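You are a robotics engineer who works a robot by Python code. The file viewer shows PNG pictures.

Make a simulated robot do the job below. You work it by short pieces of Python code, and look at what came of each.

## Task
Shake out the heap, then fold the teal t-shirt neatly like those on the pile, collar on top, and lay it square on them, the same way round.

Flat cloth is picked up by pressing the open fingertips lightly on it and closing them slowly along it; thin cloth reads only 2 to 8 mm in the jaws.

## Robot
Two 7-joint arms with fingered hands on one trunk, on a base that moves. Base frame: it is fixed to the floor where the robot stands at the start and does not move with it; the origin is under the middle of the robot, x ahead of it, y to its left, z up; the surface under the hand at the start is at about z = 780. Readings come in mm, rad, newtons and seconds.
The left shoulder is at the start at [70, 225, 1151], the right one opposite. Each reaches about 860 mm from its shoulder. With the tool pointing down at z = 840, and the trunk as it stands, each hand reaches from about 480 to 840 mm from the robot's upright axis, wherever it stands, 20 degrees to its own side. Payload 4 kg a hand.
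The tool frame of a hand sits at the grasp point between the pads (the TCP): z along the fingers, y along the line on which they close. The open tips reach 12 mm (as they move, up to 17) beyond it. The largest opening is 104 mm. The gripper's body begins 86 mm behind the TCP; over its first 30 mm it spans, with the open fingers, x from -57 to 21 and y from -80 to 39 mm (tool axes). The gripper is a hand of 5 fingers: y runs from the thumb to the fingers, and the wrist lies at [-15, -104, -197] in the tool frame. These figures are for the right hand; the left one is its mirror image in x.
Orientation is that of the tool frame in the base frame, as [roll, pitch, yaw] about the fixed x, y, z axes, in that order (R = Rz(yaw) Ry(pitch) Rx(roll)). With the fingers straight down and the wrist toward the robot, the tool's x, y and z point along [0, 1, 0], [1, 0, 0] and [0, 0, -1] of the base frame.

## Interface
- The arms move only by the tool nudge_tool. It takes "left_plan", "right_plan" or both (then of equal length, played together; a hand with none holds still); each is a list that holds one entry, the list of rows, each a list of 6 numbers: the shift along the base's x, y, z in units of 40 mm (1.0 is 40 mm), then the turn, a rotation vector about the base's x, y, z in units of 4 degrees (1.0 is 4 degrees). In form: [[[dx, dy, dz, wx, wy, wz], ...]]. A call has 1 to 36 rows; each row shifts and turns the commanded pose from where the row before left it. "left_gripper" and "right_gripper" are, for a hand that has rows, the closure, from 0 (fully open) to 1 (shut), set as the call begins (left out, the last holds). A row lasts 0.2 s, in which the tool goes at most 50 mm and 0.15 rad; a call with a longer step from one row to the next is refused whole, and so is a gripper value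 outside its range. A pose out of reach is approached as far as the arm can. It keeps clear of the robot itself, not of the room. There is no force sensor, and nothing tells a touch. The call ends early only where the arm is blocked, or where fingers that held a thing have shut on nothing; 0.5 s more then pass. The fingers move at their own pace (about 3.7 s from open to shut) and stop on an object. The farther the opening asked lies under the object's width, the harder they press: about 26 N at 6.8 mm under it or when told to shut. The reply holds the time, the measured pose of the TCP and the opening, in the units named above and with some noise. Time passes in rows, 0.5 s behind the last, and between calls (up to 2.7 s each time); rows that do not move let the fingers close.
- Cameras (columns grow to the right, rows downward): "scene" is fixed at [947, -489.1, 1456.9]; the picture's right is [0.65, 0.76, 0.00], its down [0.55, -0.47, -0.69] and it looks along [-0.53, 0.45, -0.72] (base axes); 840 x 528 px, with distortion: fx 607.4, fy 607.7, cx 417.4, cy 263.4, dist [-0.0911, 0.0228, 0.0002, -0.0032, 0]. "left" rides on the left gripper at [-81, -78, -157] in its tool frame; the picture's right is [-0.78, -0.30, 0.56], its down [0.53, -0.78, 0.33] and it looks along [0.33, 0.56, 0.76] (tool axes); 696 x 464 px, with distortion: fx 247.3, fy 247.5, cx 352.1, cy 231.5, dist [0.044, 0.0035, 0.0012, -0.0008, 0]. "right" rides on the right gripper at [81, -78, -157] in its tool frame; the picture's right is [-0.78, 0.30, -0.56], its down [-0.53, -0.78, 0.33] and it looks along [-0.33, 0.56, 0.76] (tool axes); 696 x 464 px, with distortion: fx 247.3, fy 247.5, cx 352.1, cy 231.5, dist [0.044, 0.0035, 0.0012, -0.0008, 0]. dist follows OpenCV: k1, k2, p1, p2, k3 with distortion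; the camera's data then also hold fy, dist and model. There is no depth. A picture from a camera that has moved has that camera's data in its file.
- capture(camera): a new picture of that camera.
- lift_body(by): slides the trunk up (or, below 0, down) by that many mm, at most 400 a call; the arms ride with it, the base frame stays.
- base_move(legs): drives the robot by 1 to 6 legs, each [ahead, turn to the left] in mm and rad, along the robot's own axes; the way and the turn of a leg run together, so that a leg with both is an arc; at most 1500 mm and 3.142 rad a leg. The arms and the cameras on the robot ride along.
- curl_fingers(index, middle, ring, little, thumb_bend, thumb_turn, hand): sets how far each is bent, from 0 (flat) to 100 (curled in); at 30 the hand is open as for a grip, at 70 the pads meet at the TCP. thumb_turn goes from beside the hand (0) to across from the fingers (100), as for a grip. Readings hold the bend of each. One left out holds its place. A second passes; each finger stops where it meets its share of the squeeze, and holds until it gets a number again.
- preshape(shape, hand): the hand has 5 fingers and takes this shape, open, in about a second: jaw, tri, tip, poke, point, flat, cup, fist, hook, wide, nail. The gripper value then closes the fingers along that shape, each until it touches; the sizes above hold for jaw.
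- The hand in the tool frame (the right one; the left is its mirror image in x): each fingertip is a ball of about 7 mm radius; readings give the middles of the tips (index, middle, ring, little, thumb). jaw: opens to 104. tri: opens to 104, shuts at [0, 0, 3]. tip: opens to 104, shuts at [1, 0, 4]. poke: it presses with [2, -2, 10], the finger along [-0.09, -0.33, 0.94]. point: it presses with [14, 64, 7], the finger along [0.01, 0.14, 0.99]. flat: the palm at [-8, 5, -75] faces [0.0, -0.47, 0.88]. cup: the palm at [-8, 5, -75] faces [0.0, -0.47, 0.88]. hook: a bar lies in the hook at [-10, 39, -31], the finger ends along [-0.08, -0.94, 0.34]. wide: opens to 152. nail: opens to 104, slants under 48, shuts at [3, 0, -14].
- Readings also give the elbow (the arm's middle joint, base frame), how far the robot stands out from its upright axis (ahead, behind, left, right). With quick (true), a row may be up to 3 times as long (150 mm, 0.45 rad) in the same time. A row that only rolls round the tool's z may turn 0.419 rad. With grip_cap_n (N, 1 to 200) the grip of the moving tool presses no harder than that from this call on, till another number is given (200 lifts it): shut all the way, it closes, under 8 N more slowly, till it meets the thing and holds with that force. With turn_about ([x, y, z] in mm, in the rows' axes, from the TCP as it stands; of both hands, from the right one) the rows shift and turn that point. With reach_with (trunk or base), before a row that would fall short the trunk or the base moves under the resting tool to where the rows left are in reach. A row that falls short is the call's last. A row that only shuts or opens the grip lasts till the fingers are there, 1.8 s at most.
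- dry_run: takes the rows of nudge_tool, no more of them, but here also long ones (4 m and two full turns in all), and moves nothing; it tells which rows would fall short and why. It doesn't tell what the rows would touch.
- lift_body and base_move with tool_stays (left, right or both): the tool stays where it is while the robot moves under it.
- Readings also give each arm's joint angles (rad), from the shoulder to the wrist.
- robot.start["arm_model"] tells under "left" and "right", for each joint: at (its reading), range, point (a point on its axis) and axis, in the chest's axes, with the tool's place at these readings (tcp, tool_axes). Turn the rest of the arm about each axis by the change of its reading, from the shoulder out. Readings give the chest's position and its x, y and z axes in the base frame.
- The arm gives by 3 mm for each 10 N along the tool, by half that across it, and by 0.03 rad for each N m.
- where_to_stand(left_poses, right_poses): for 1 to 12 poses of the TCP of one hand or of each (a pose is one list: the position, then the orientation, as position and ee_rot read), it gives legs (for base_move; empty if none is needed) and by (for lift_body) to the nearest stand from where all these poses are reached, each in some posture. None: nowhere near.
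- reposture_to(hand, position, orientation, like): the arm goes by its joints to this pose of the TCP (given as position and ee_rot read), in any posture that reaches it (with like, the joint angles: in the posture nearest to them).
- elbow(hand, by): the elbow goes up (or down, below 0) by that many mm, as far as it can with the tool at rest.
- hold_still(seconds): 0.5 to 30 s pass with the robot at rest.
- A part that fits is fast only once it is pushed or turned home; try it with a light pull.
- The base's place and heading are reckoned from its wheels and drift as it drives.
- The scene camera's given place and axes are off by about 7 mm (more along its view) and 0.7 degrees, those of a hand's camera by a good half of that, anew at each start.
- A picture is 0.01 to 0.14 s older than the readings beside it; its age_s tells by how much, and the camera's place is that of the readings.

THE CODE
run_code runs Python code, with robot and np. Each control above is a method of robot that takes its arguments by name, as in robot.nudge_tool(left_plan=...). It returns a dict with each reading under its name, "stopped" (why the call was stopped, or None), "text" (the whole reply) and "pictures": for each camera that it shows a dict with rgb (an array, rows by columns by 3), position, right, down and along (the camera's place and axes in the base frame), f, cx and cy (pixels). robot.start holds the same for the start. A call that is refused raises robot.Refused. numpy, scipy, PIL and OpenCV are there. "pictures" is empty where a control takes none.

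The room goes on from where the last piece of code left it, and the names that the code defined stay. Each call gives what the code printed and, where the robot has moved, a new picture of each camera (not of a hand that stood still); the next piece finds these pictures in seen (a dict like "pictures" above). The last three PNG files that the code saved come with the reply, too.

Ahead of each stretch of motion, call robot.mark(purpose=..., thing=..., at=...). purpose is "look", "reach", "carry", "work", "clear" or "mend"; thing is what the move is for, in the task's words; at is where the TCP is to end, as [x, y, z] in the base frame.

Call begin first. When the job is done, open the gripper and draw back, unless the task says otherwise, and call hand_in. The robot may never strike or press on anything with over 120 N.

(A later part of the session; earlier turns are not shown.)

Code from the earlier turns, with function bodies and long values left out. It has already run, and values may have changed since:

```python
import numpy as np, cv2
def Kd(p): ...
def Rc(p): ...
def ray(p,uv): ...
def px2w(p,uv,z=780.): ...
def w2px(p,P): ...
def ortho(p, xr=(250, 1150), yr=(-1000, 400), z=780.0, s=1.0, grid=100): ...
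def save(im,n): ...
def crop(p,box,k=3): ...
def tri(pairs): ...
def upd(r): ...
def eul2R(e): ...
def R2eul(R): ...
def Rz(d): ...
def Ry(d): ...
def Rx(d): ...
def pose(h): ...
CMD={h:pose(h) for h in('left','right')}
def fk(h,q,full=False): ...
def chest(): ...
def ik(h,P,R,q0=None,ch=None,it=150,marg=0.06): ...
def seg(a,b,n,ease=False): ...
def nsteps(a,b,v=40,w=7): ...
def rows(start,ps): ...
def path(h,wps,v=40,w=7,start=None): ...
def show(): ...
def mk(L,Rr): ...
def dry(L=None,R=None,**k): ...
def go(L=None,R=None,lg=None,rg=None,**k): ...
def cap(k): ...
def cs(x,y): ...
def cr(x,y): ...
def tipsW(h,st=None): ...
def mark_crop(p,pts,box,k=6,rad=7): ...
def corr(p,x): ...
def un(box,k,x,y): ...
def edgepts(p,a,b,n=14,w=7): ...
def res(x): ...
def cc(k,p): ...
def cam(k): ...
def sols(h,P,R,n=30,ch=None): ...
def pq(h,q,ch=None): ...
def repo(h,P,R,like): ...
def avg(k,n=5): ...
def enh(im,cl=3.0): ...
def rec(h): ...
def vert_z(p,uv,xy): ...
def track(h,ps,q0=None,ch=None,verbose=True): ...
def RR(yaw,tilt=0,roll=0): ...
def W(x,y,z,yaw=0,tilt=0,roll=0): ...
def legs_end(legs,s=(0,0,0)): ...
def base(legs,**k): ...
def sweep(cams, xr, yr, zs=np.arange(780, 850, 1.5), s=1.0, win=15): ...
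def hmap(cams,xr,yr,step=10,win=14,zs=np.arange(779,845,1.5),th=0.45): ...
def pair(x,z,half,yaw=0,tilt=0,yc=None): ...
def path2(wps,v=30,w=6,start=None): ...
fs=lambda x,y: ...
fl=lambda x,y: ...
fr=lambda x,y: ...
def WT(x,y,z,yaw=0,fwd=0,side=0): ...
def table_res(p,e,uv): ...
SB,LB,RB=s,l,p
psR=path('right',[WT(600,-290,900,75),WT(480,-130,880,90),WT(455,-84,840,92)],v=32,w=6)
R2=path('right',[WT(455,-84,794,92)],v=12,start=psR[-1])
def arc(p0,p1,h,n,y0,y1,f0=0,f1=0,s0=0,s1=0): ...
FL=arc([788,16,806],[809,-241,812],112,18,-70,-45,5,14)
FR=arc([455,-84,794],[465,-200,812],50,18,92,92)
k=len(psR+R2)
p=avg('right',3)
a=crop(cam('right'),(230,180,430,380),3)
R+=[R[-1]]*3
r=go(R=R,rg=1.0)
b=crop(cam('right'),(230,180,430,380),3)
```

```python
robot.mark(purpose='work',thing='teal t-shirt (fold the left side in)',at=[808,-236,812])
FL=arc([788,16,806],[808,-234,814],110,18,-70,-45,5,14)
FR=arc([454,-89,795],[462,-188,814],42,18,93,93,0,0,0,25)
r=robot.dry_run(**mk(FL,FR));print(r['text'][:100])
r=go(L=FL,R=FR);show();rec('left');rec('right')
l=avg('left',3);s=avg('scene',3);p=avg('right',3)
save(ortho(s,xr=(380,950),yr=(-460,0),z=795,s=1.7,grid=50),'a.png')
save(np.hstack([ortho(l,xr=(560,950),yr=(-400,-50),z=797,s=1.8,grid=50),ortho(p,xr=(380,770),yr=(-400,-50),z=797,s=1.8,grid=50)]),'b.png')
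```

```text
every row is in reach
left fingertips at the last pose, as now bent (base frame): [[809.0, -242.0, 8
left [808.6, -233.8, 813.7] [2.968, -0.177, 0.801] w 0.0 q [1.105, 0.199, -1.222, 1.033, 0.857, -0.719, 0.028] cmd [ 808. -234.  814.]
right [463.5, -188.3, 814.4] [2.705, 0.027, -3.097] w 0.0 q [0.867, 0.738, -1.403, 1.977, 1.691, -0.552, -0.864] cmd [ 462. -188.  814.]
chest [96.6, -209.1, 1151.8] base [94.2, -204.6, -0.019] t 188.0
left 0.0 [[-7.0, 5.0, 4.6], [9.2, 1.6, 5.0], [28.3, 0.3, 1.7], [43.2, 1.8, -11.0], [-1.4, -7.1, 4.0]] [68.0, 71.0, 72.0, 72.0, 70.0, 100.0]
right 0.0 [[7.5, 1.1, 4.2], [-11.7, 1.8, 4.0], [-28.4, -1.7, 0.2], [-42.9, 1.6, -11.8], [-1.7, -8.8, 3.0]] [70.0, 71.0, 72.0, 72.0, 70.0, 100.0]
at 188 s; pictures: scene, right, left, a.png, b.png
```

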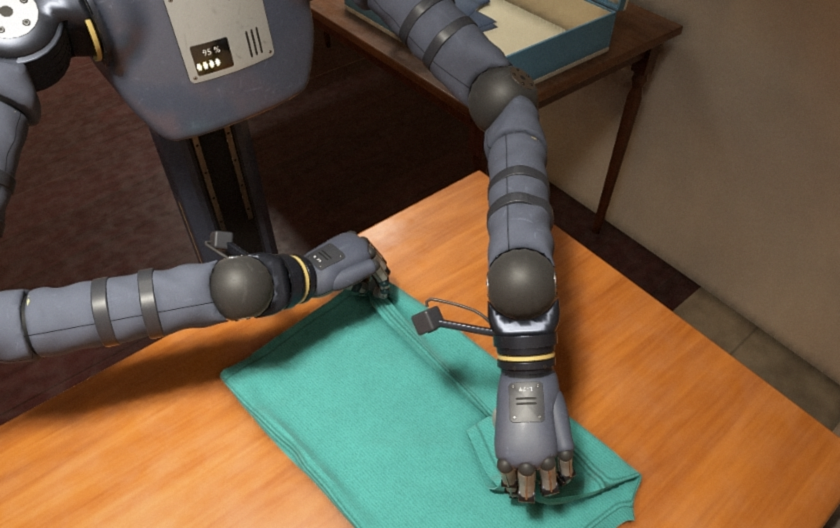

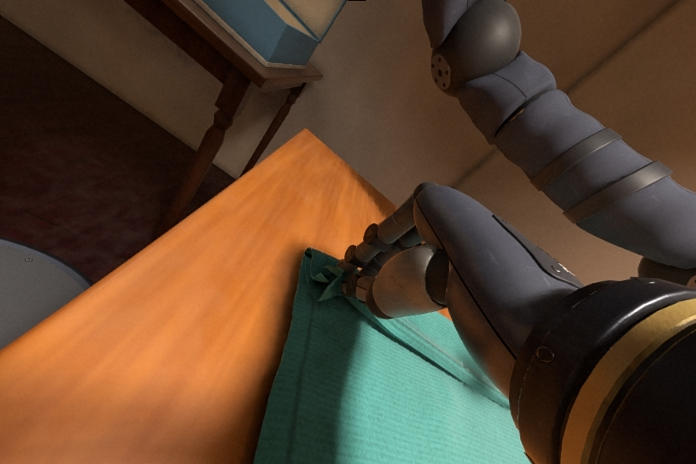

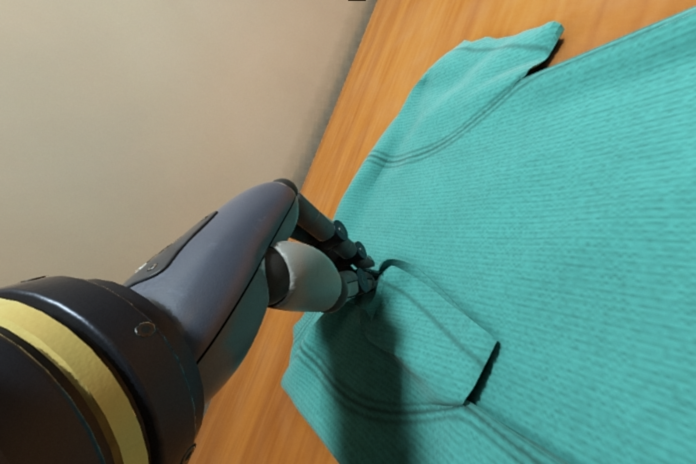

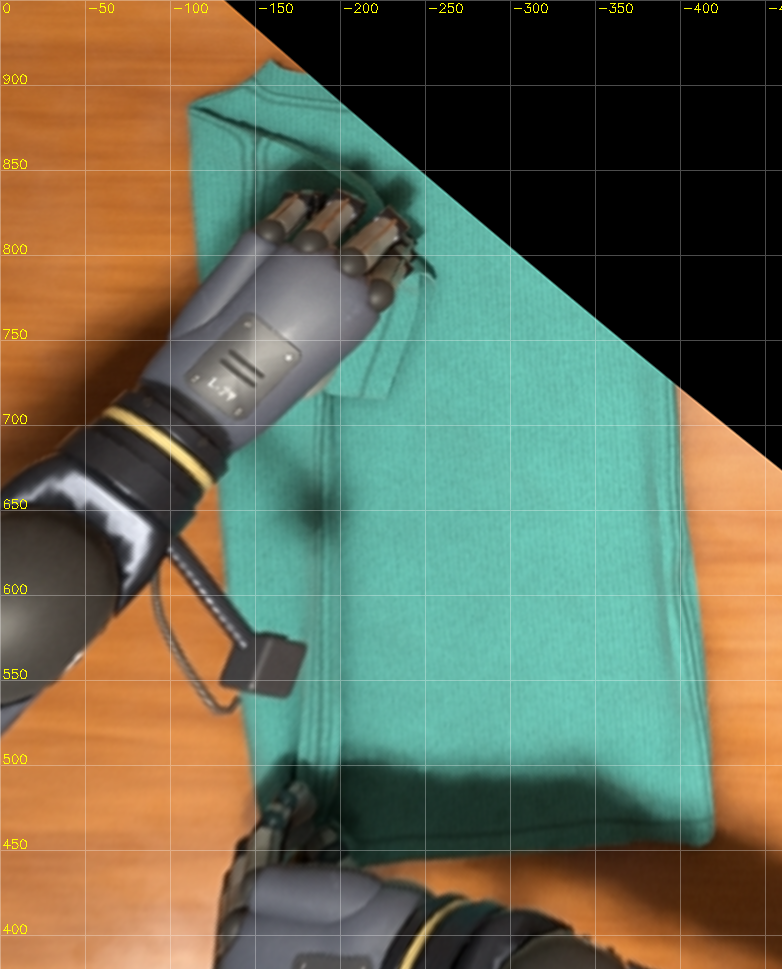

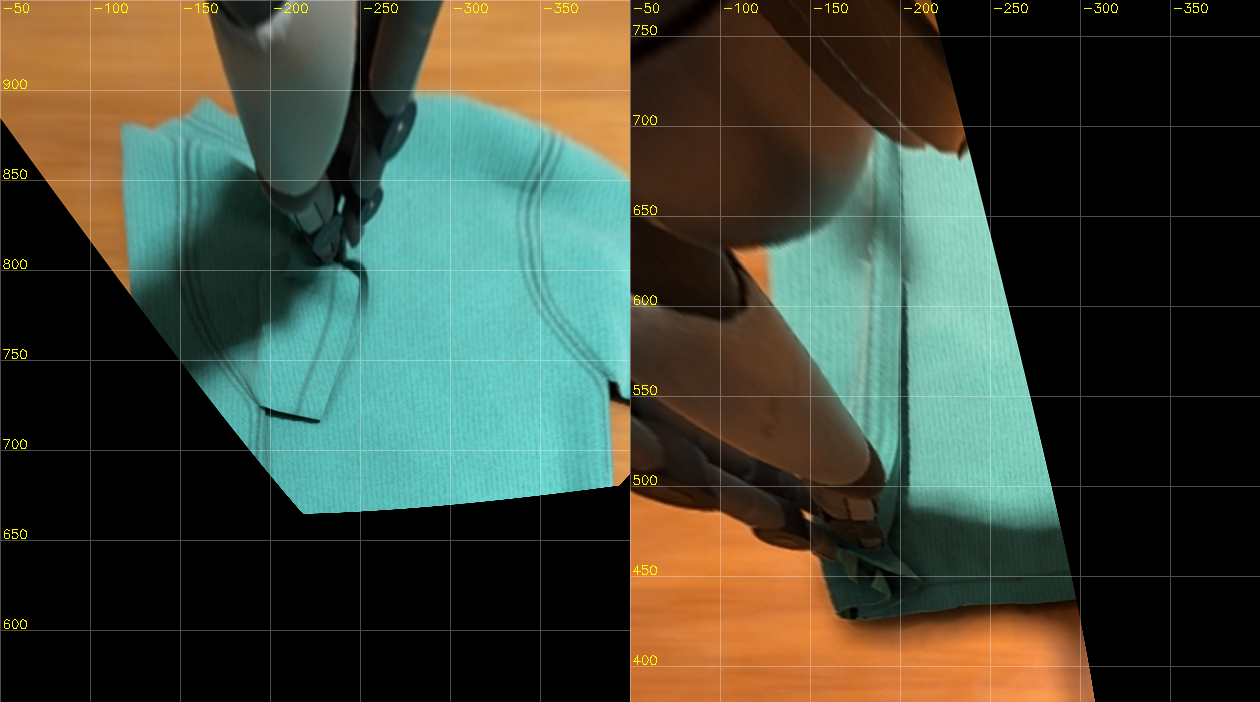

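```python
robot.mark(purpose='clear',thing='teal t-shirt (left fold)',at=[640,-150,910])
aL,aR=WT(808,-235,810,-45,14),WT(462,-187,811,93,0,25)
L=seg(CMD['left'],aL,2)+[aL]*3;R=seg(CMD['right'],aR,2)+[aR]*3
L+=seg(aL,WT(803,-238,850,-45,14),4);R+=seg(aR,WT(462,-205,848,93,0,22),4)
n0=len(L)
R+=path('right',[WT(490,-330,900,85,0,8),WT(600,-460,910,70,0,0),WT(730,-490,890,55,3)],v=34,start=R[-1])
L+=path('left',[WT(760,-210,905,-55,8),WT(620,-190,915,-80,0)],v=20,start=L[-1])
print(len(L),len(R))
r=robot.dry_run(**mk(L,R));print(r['text'][:100])
if 'every row is in reach' in r['text']:
    r=go(L=L,R=R,lg=0.66,rg=0.66);show()
    l=avg('left',3);s=avg('scene',3);p=avg('right',3)
    save(ortho(s,xr=(380,950),yr=(-500,-40),z=793,s=1.7,grid=50),'a.png')
    save(np.hstack([ortho(l,xr=(380,950),yr=(-500,-80),z=793,s=1.7,grid=50),ortho(p,xr=(380,950),yr=(-500,-80),z=793,s=1.7,grid=50)]),'b.png')
```

```text
21 24
every row is in reach
left fingertips at the last pose, as now bent (base frame): [[615.0, -196.0, 9
left [621.0, -190.1, 914.2] [-3.14, -0.002, 0.178] w 35.5 q [1.164, 0.543, -1.127, 1.674, 1.468, -1.213, -0.377] cmd [ 620. -190.  915.]
right [731.4, -490.0, 889.1] [3.11, 0.042, 2.535] w 36.2 q [1.276, 0.866, -1.293, 1.281, 1.772, -0.997, -0.728] cmd [ 730. -490.  890.]
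chest [96.6, -209.1, 1150.4] base [94.2, -204.6, -0.019] t 194.0
at 194 s; pictures: scene, right, left, a.png, b.png
```

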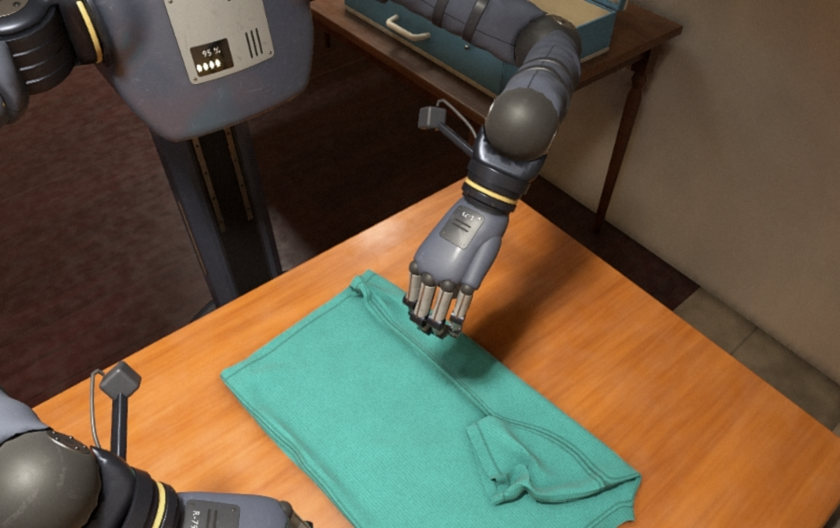

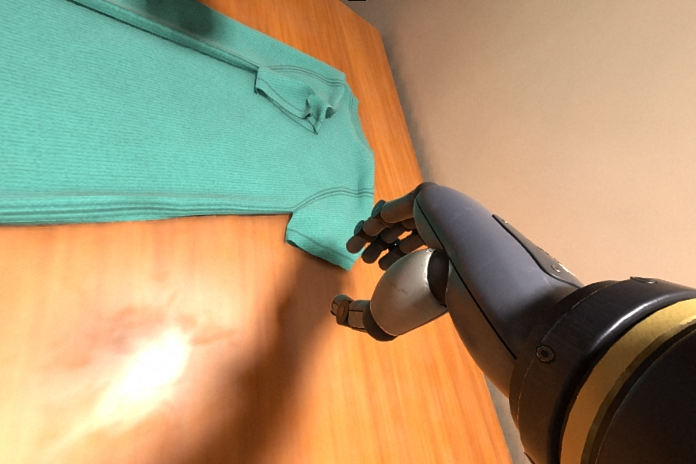

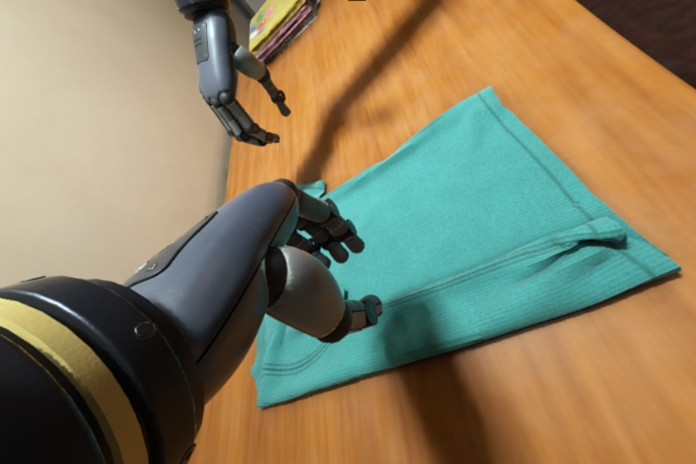

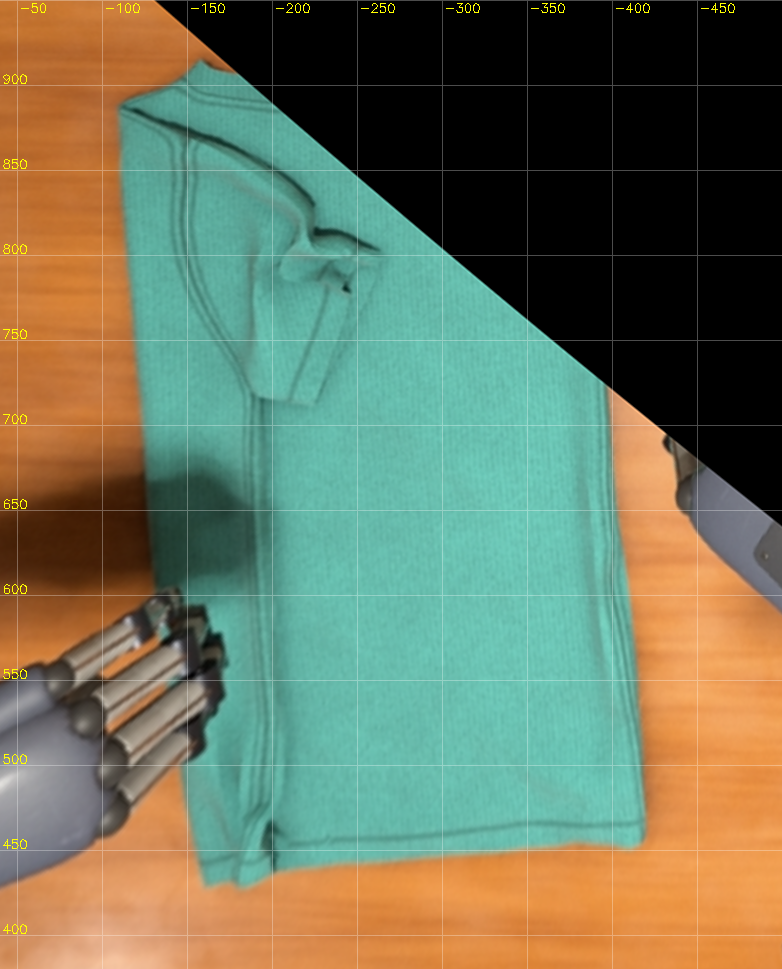

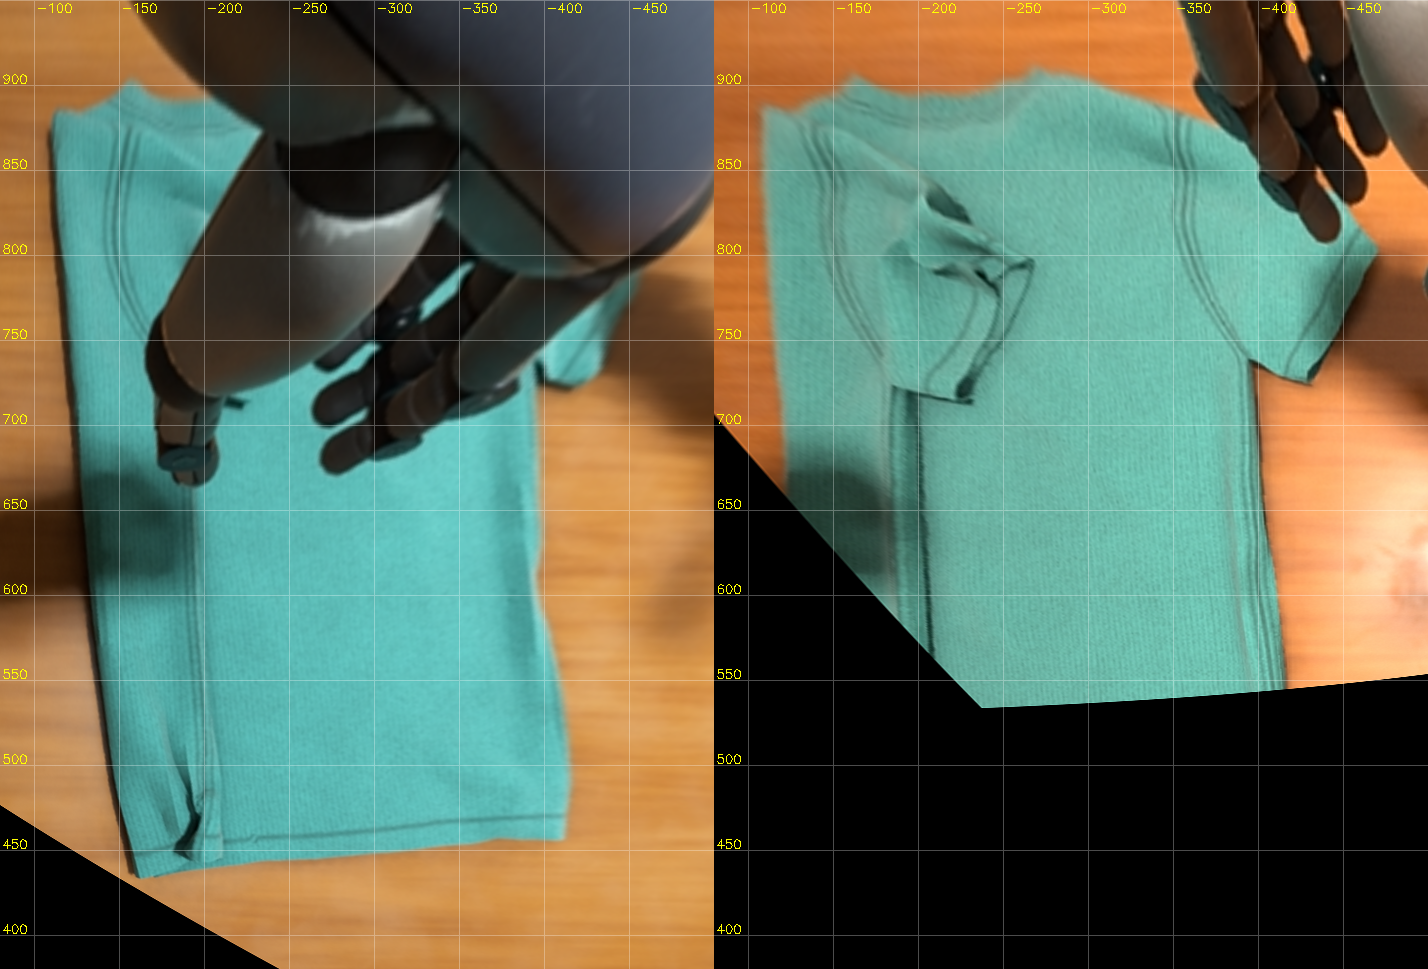

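```python
psL=path('left',[WT(520,-330,895,-85),WT(478,-412,840,-86)],v=26)
psR=path('right',[WT(787,-452,836,68)],v=12)
L2=path('left',[WT(478,-412,794,-86)],v=25,start=psL[-1]);R2=path('right',[WT(787,-452,793,68)],v=25,start=psR[-1])
FL=arc([478,-405,795],[472,-329,814],32,10,-86,-86,0,0,0,-25);FR=arc([790,-445,795],[772,-213,822],100,10,68,50,0,10)
n=max(len(psL),len(psR));pad=lambda a,n:a+[a[-1]]*(n-len(a))
r=robot.dry_run(**mk(pad(psL,n)+L2+FL,pad(psR,n)+R2+FR));print(r['text'][:300])
if 'every row is in reach' in r['text']:
    robot.mark(purpose='reach',thing='teal t-shirt (right cuff and right hem corner)',at=[787,-452,793])
    r=go(L=psL,R=psR,lg=0.66,rg=0.69);show();rec('left');rec('right')
    l2=avg('left',3);s2=avg('scene',3);p2=avg('right',3)
    save(np.hstack([mark_crop(l2,tipsW('left')+[0,0,-46],(290,200,490,400),3.5),mark_crop(p2,tipsW('right')+[0,0,-43],(220,200,420,400),3.5)]),'a.png')
    save(np.hstack([ortho(l2,xr=(420,560),yr=(-470,-330),z=797,s=4,grid=20),ortho(p2,xr=(710,850),yr=(-500,-360),z=790,s=4,grid=20)]),'b.png')
    H,Q=hmap([s,l,l2],(450,510),(-430,-370),zs=np.arange(781,820,1.),th=0.4,win=10)
    H,Q=hmap([RB,p,p2],(740,820),(-480,-410),zs=np.arange(781,820,1.),th=0.4,win=10)
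```

```text
every row is in reach
left fingertips at the last pose, as now bent (base frame): [[469.0, -354.0, 820.0], [486.0, -353.0, 820.0], [503.0, -350.0, 823.0], [518.0, -346.0, 834.0], [471.0, -307.0, 799.0]]
right fingertips at the last pose, as now bent (base frame): [[785.0, -190.0, 820.0], [798.0, -20
left [479.2, -412.2, 838.6] [-3.142, 0.002, 0.068] w 35.5 q [1.068, 0.031, -1.407, 1.641, 1.045, -1.087, 0.047] cmd [ 478. -412.  840.]
right [788.5, -451.6, 835.5] [3.138, -0.002, 2.756] w 32.2 q [1.283, 0.447, -1.243, 0.593, 1.873, -1.199, -1.234] cmd [ 787. -452.  836.]
chest [96.8, -209.0, 1151.7] base [94.2, -204.6, -0.019] t 197.4
left 35.5 [[-6.0, 24.7, 4.4], [11.3, 24.6, 3.6], [28.5, 25.0, 0.0], [43.5, 26.2, -11.9], [0.0, -26.0, 2.9]] [57.0, 56.0, 56.0, 56.0, 56.0, 100.0]
right 32.2 [[6.4, 23.0, 3.5], [-12.1, 22.4, 3.5], [-27.7, 23.7, 0.1], [-42.9, 26.1, -12.3], [0.3, -24.2, 3.6]] [58.0, 57.0, 58.0, 57.0, 57.0, 100.0]
    -370 -380 -390 -400 -410 -420 -430
510    .    6    6   33   11    .    9
500   21    .   14    .   39    .    4
490   37   19    .    .   12   12    .
480    .   14   14   18   11   10    8
470    .    .   25    .    9    9    7
460   27    .   12   14   10    9    8
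450    .   11   11   34    .    6    3
    -410 -420 -430 -440 -450 -460 -470 -480
820    .    .    .    .    4    .    .    .
810    .    .    .    .   12   20    .    .
800    .    .    .    .   11   16    .    5
790    .    .    .   13    2   12    8   16
780    .    .    .   17    8   10   19   27
770    .    3   11   15    8   11    1    3
760   16   15   16    8   10    3   10   19
750   16   15   17   13   12   12   21   39
740   14   16   21   14    2    1   34   38
at 197 s; pictures: scene, right, left, a.png, b.png
```

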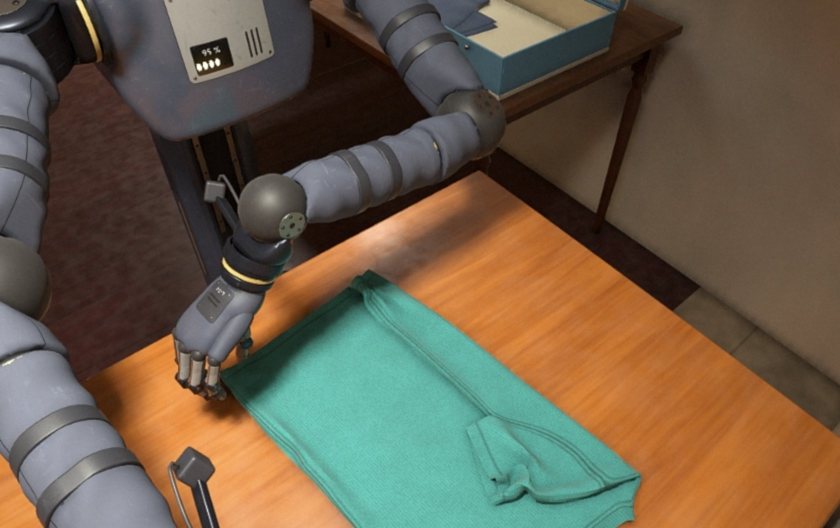

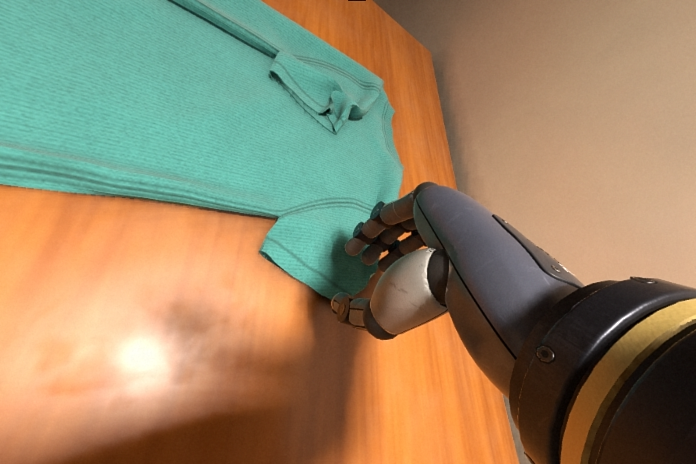

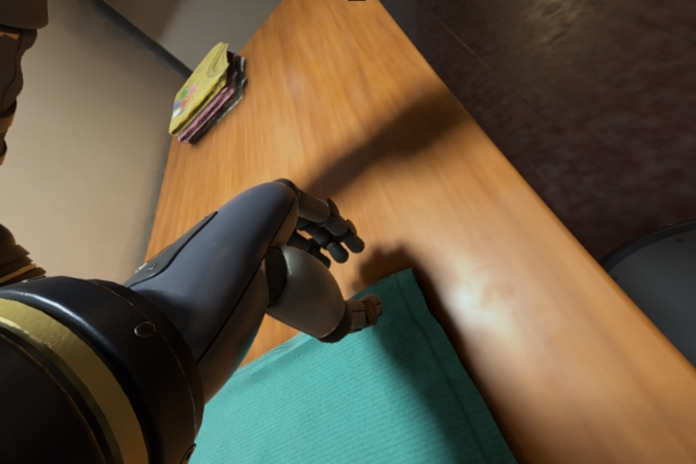

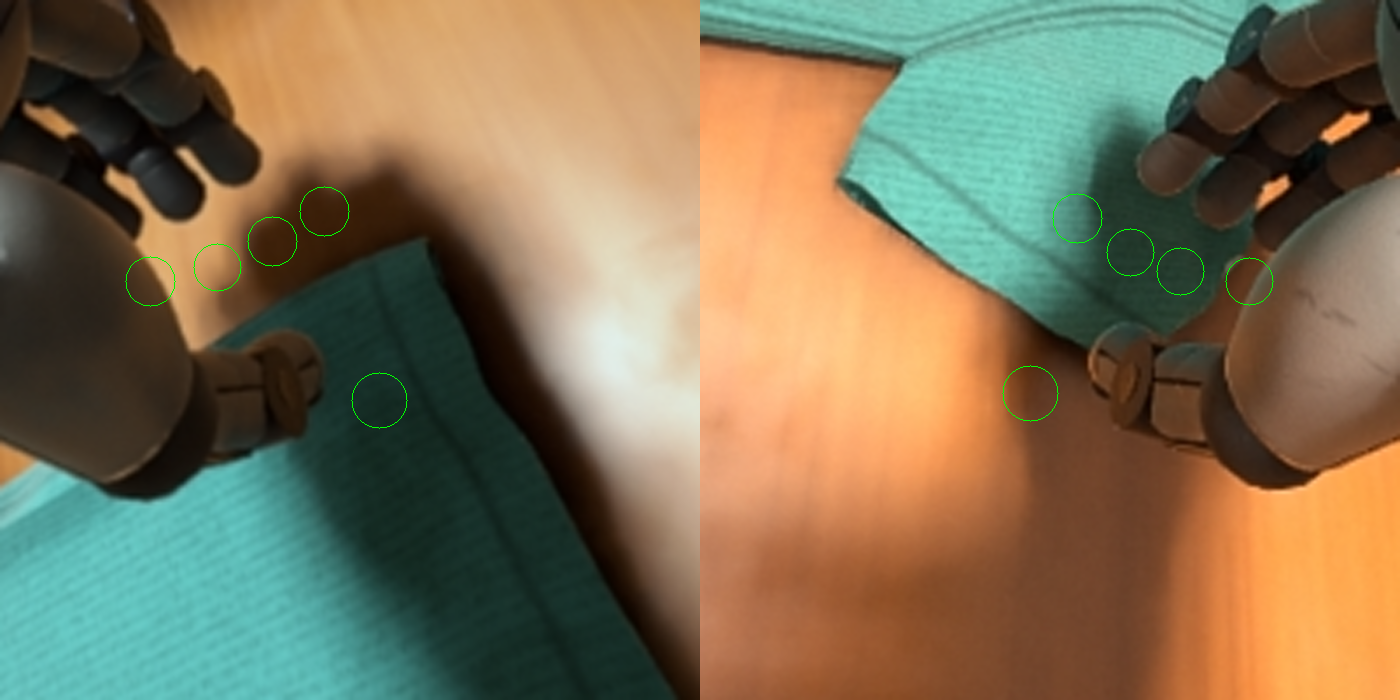

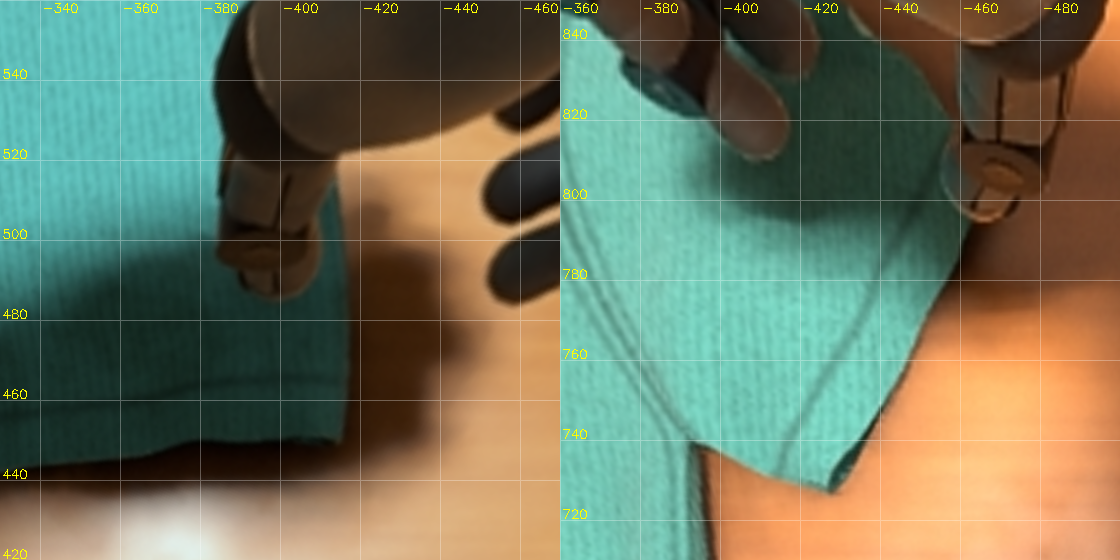

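```python
L,R=path2([(WT(477,-416,812,-86),WT(790,-451,810,68,0,2))],v=14)
L2,R2=path2([(WT(477,-416,794,-86),WT(790,-451,792.5,68,0,2))],v=7,start=(L[-1],R[-1]))
r=go(L=L+L2,R=R+R2);show()
a=crop(cam('left'),(280,180,480,380),3);a2=crop(cam('right'),(230,180,430,380),3)
L=seg(CMD['left'],WT(477,-408,794,-86),6);R=seg(CMD['right'],WT(792,-446,792.5,68,0,2),6)
r=go(L=pad(L,9),R=pad(R,9),lg=1.0,rg=1.0);show();rec('left');rec('right')
b=crop(cam('left'),(280,180,480,380),3);b2=crop(cam('right'),(230,180,430,380),3)
save(np.vstack([np.hstack([a,b]),np.hstack([a2,b2])]),'a.png')
```

```text
left [477.3, -416.1, 793.8] [-3.142, 0.002, 0.068] w 35.5 q [0.998, 0.023, -1.454, 1.573, 0.995, -1.014, 0.007] cmd [ 477. -416.  794.]
right [790.8, -450.7, 793.3] [3.11, -0.012, 2.756] w 31.9 q [1.243, 0.33, -1.187, 0.339, 1.899, -1.203, -1.417] cmd [ 790.  -451.   792.5]
chest [96.4, -208.8, 1151.8] base [94.2, -204.6, -0.019] t 199.1
left [477.4, -408.0, 794.0] [-3.142, 0.002, 0.068] w 0.0 q [0.997, 0.047, -1.45, 1.597, 0.997, -1.016, 0.005] cmd [ 477. -408.  794.]
right [793.2, -446.2, 794.0] [3.11, -0.01, 2.754] w 0.0 q [1.251, 0.307, -1.185, 0.304, 1.895, -1.204, -1.428] cmd [ 792.  -446.   792.5]
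chest [96.0, -208.8, 1151.7] base [94.2, -204.6, -0.019] t 201.3
left 0.0 [[-6.7, 3.0, 3.9], [13.1, -0.4, 4.5], [28.2, -0.8, 0.6], [43.3, 1.9, -11.6], [0.9, -7.9, 3.4]] [70.0, 72.0, 72.0, 71.0, 70.0, 100.0]
right 0.0 [[6.7, 1.8, 3.8], [-8.5, 2.2, 4.4], [-27.9, 0.3, 1.7], [-41.9, 1.1, -12.4], [-0.5, -9.9, 4.2]] [70.0, 71.0, 72.0, 72.0, 70.0, 100.0]
at 202 s; pictures: scene, right, left, a.png
```

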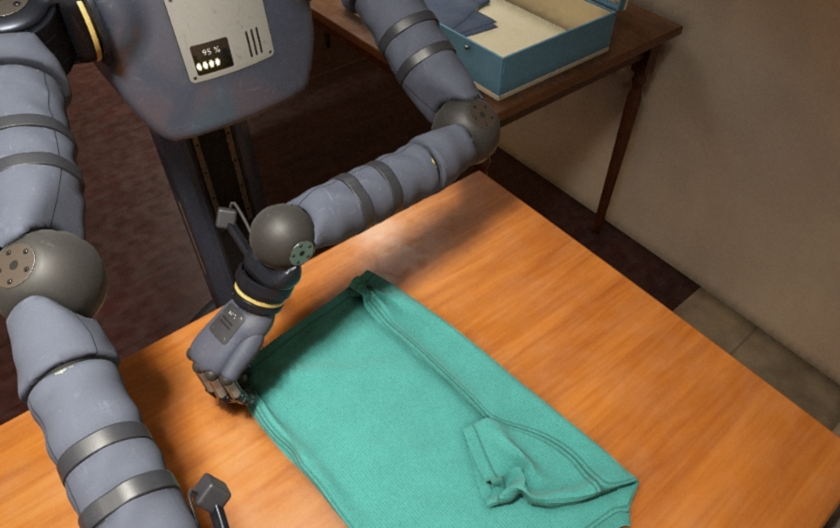

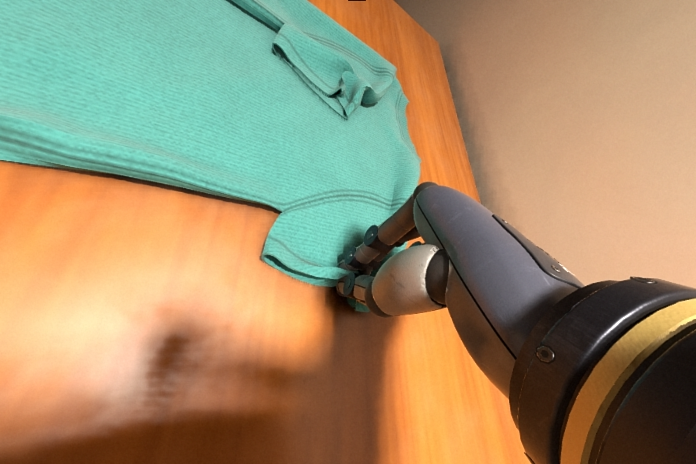

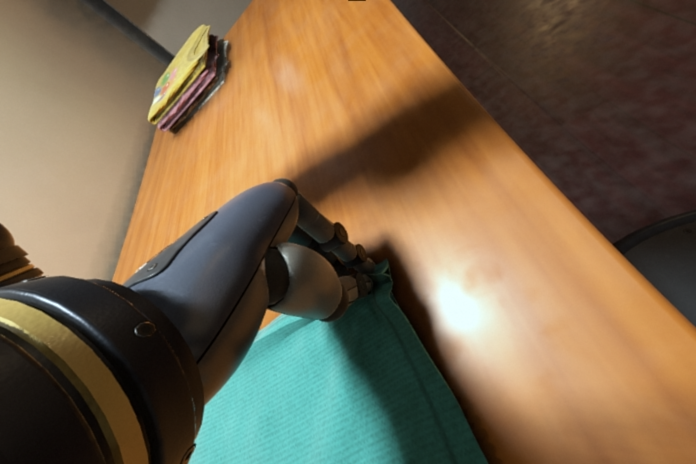

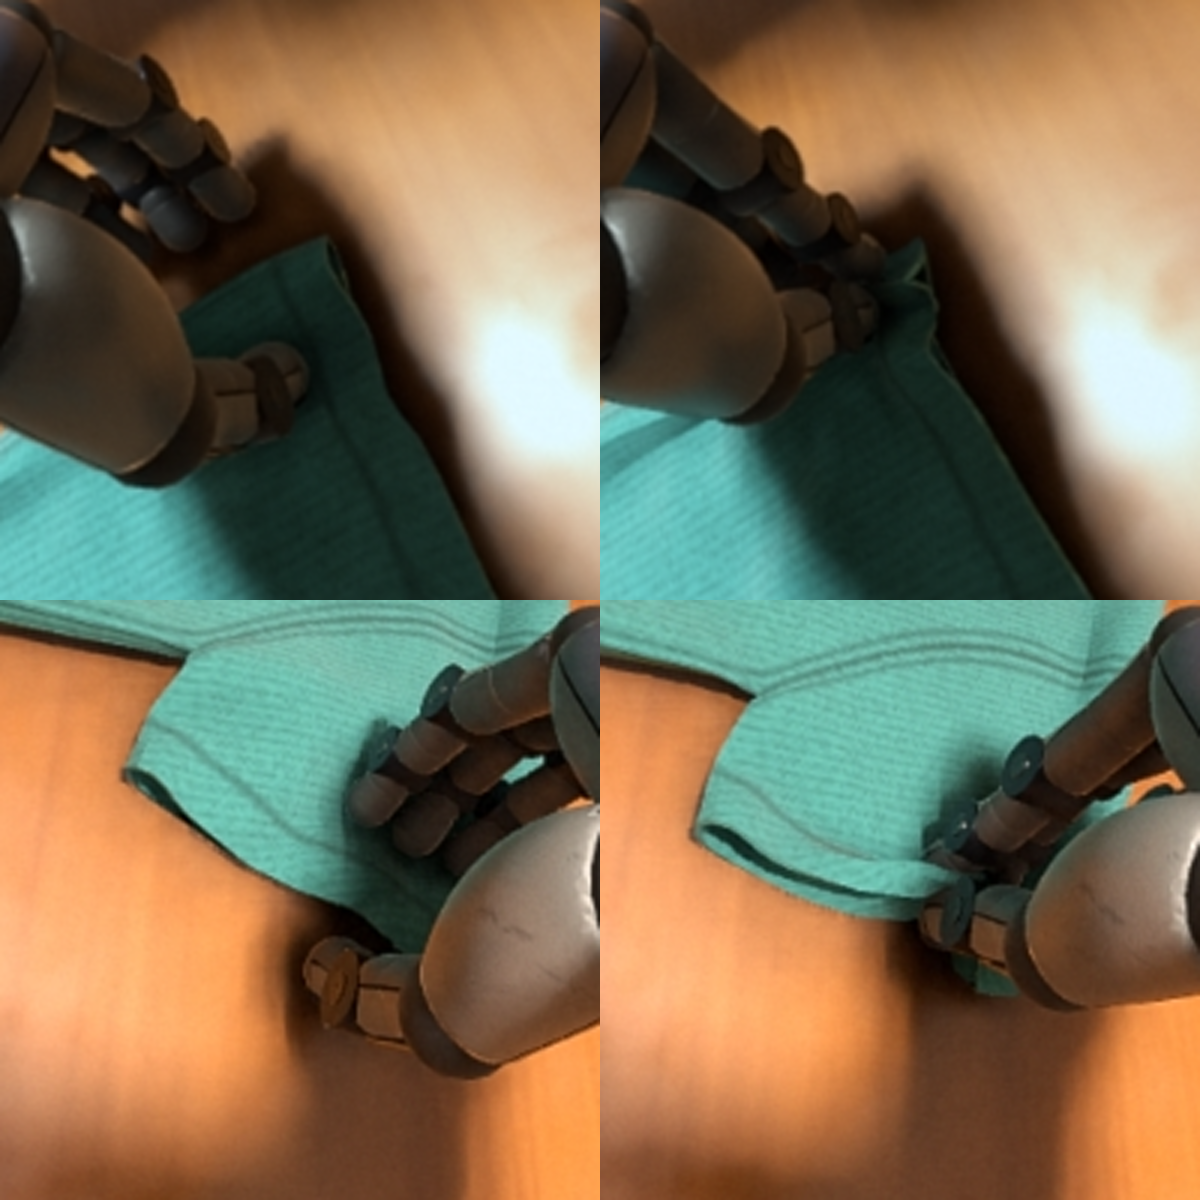

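```python
robot.mark(purpose='work',thing='teal t-shirt (fold the right side in)',at=[774,-230,822])
FL=arc([477,-408,795],[472,-332,813],32,18,-86,-86,0,0,0,-25);FR=arc([792,-446,795],[774,-230,822],98,18,68,50,0,10,2,10)
r=robot.dry_run(**mk(FL,FR));print(r['text'][:100])
r=go(L=FL,R=FR);show();rec('left');rec('right')
l=avg('left',3);s=avg('scene',3);p=avg('right',3)
save(ortho(s,xr=(380,950),yr=(-460,-40),z=793,s=1.7,grid=50),'a.png')
save(np.hstack([ortho(l,xr=(380,770),yr=(-420,-80),z=793,s=1.8,grid=50),ortho(p,xr=(560,950),yr=(-420,-80),z=793,s=1.8,grid=50)]),'b.png')
```

```text
every row is in reach
left fingertips at the last pose, as now bent (base frame): [[466.0, -337.0, 8
left [473.2, -332.2, 811.9] [2.707, 0.033, 0.068] w 0.0 q [0.81, 0.48, -1.36, 1.892, 1.187, -0.559, -0.302] cmd [ 472. -332.  813.]
right [774.6, -229.3, 822.0] [2.897, 0.019, 2.428] w 0.0 q [1.222, 0.393, -1.482, 1.175, 1.401, -0.517, -0.166] cmd [ 774. -230.  822.]
chest [96.7, -208.9, 1150.8] base [94.2, -204.6, -0.019] t 205.8
left 0.0 [[-6.7, 3.0, 3.9], [12.2, -0.4, 4.2], [28.2, -0.8, 0.6], [43.3, 1.9, -11.6], [0.9, -7.9, 3.4]] [70.0, 71.0, 72.0, 71.0, 70.0, 100.0]
right 0.0 [[6.7, 1.8, 3.8], [-7.4, 1.7, 4.6], [-26.2, 0.3, 0.7], [-41.9, 1.1, -12.4], [-0.5, -9.9, 4.2]] [70.0, 71.0, 72.0, 72.0, 70.0, 100.0]
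at 206 s; pictures: scene, right, left, a.png, b.png
```

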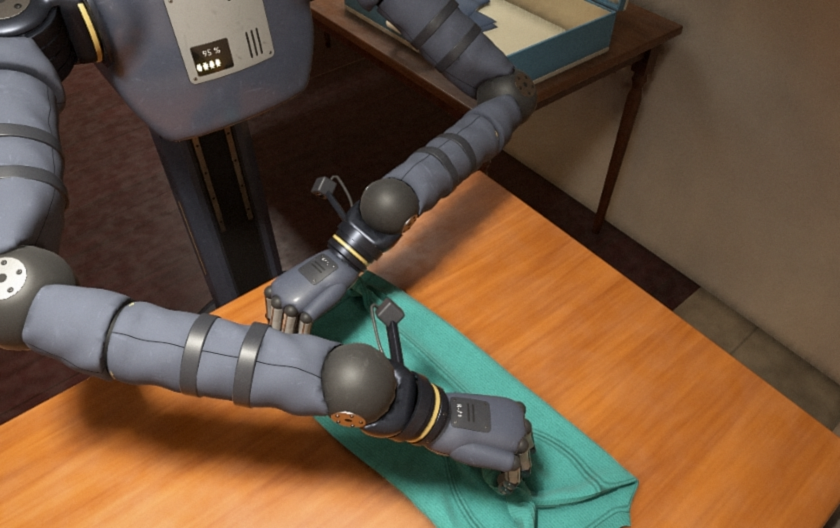

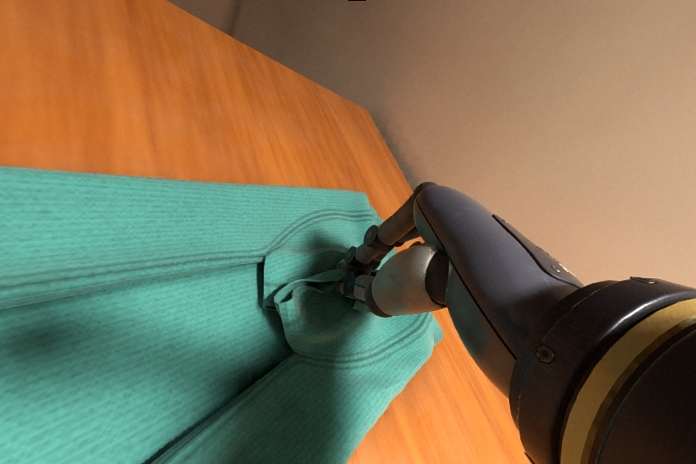

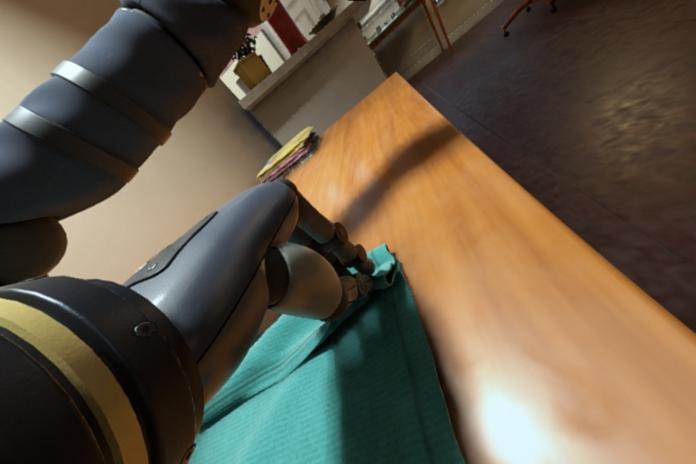

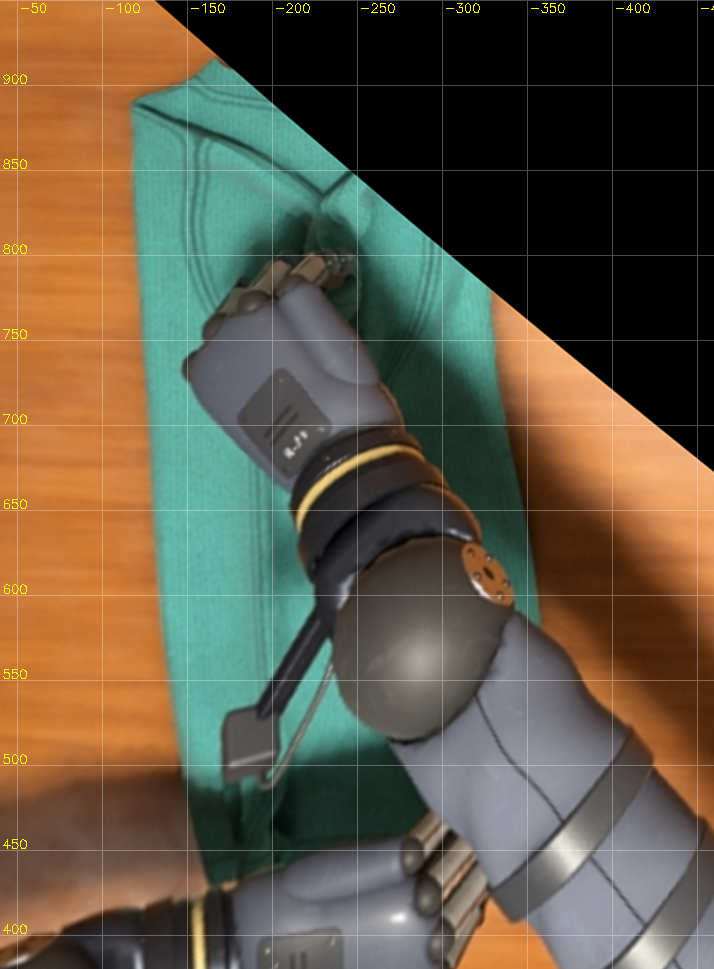

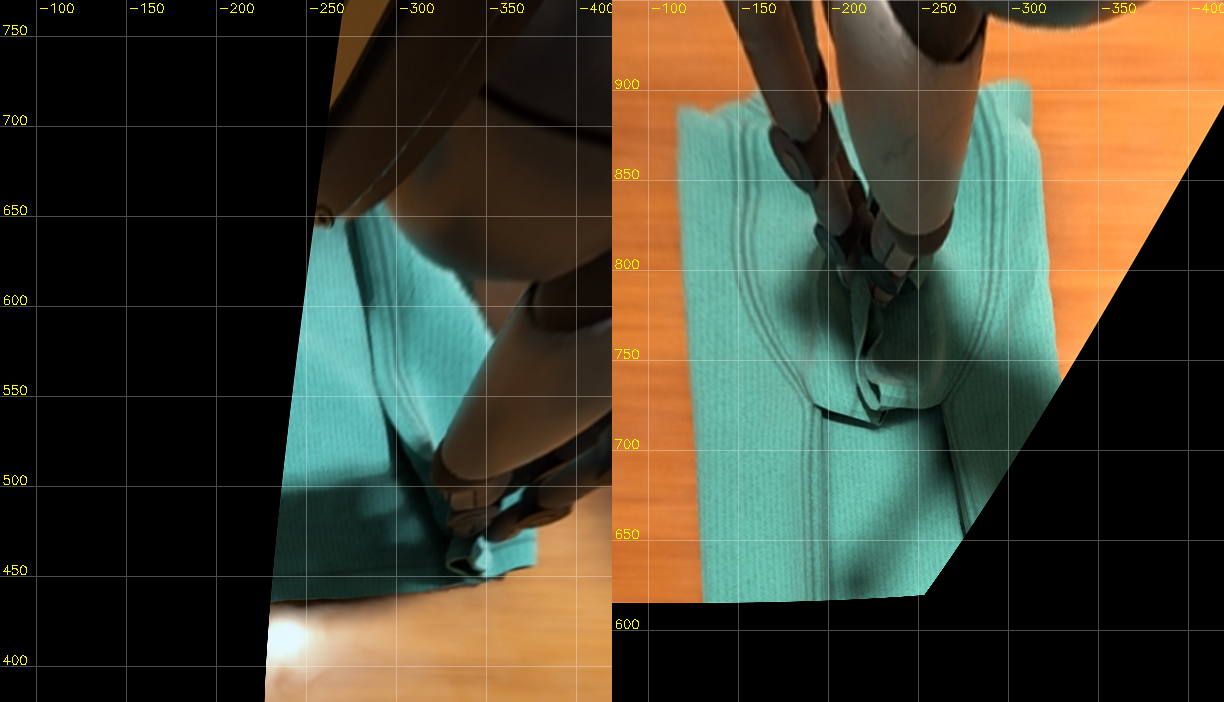

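```python
L=seg(CMD['left'],WT(469,-300,812,-86,0,-25),4);R=seg(CMD['right'],WT(777,-229,819,50,10,10),4)
r=go(L=L,R=R);show()
l=avg('left',3);s=avg('scene',3);p=avg('right',3)
save(ortho(s,xr=(380,950),yr=(-460,-40),z=793,s=1.7,grid=50),'a.png')
save(np.hstack([ortho(l,xr=(380,770),yr=(-420,-80),z=793,s=1.8,grid=50),ortho(p,xr=(560,950),yr=(-420,-80),z=793,s=1.8,grid=50)]),'b.png')
```

```text
left [469.9, -300.3, 811.9] [2.707, 0.032, 0.067] w 0.0 q [0.806, 0.579, -1.358, 1.95, 1.26, -0.538, -0.372] cmd [ 469. -300.  812.]
right [778.3, -229.7, 818.7] [2.895, 0.019, 2.428] w 0.0 q [1.215, 0.38, -1.477, 1.148, 1.421, -0.515, -0.195] cmd [ 777. -229.  819.]
chest [96.8, -209.2, 1150.8] base [94.2, -204.6, -0.019] t 207.3
at 207 s; pictures: scene, right, left, a.png, b.png
```

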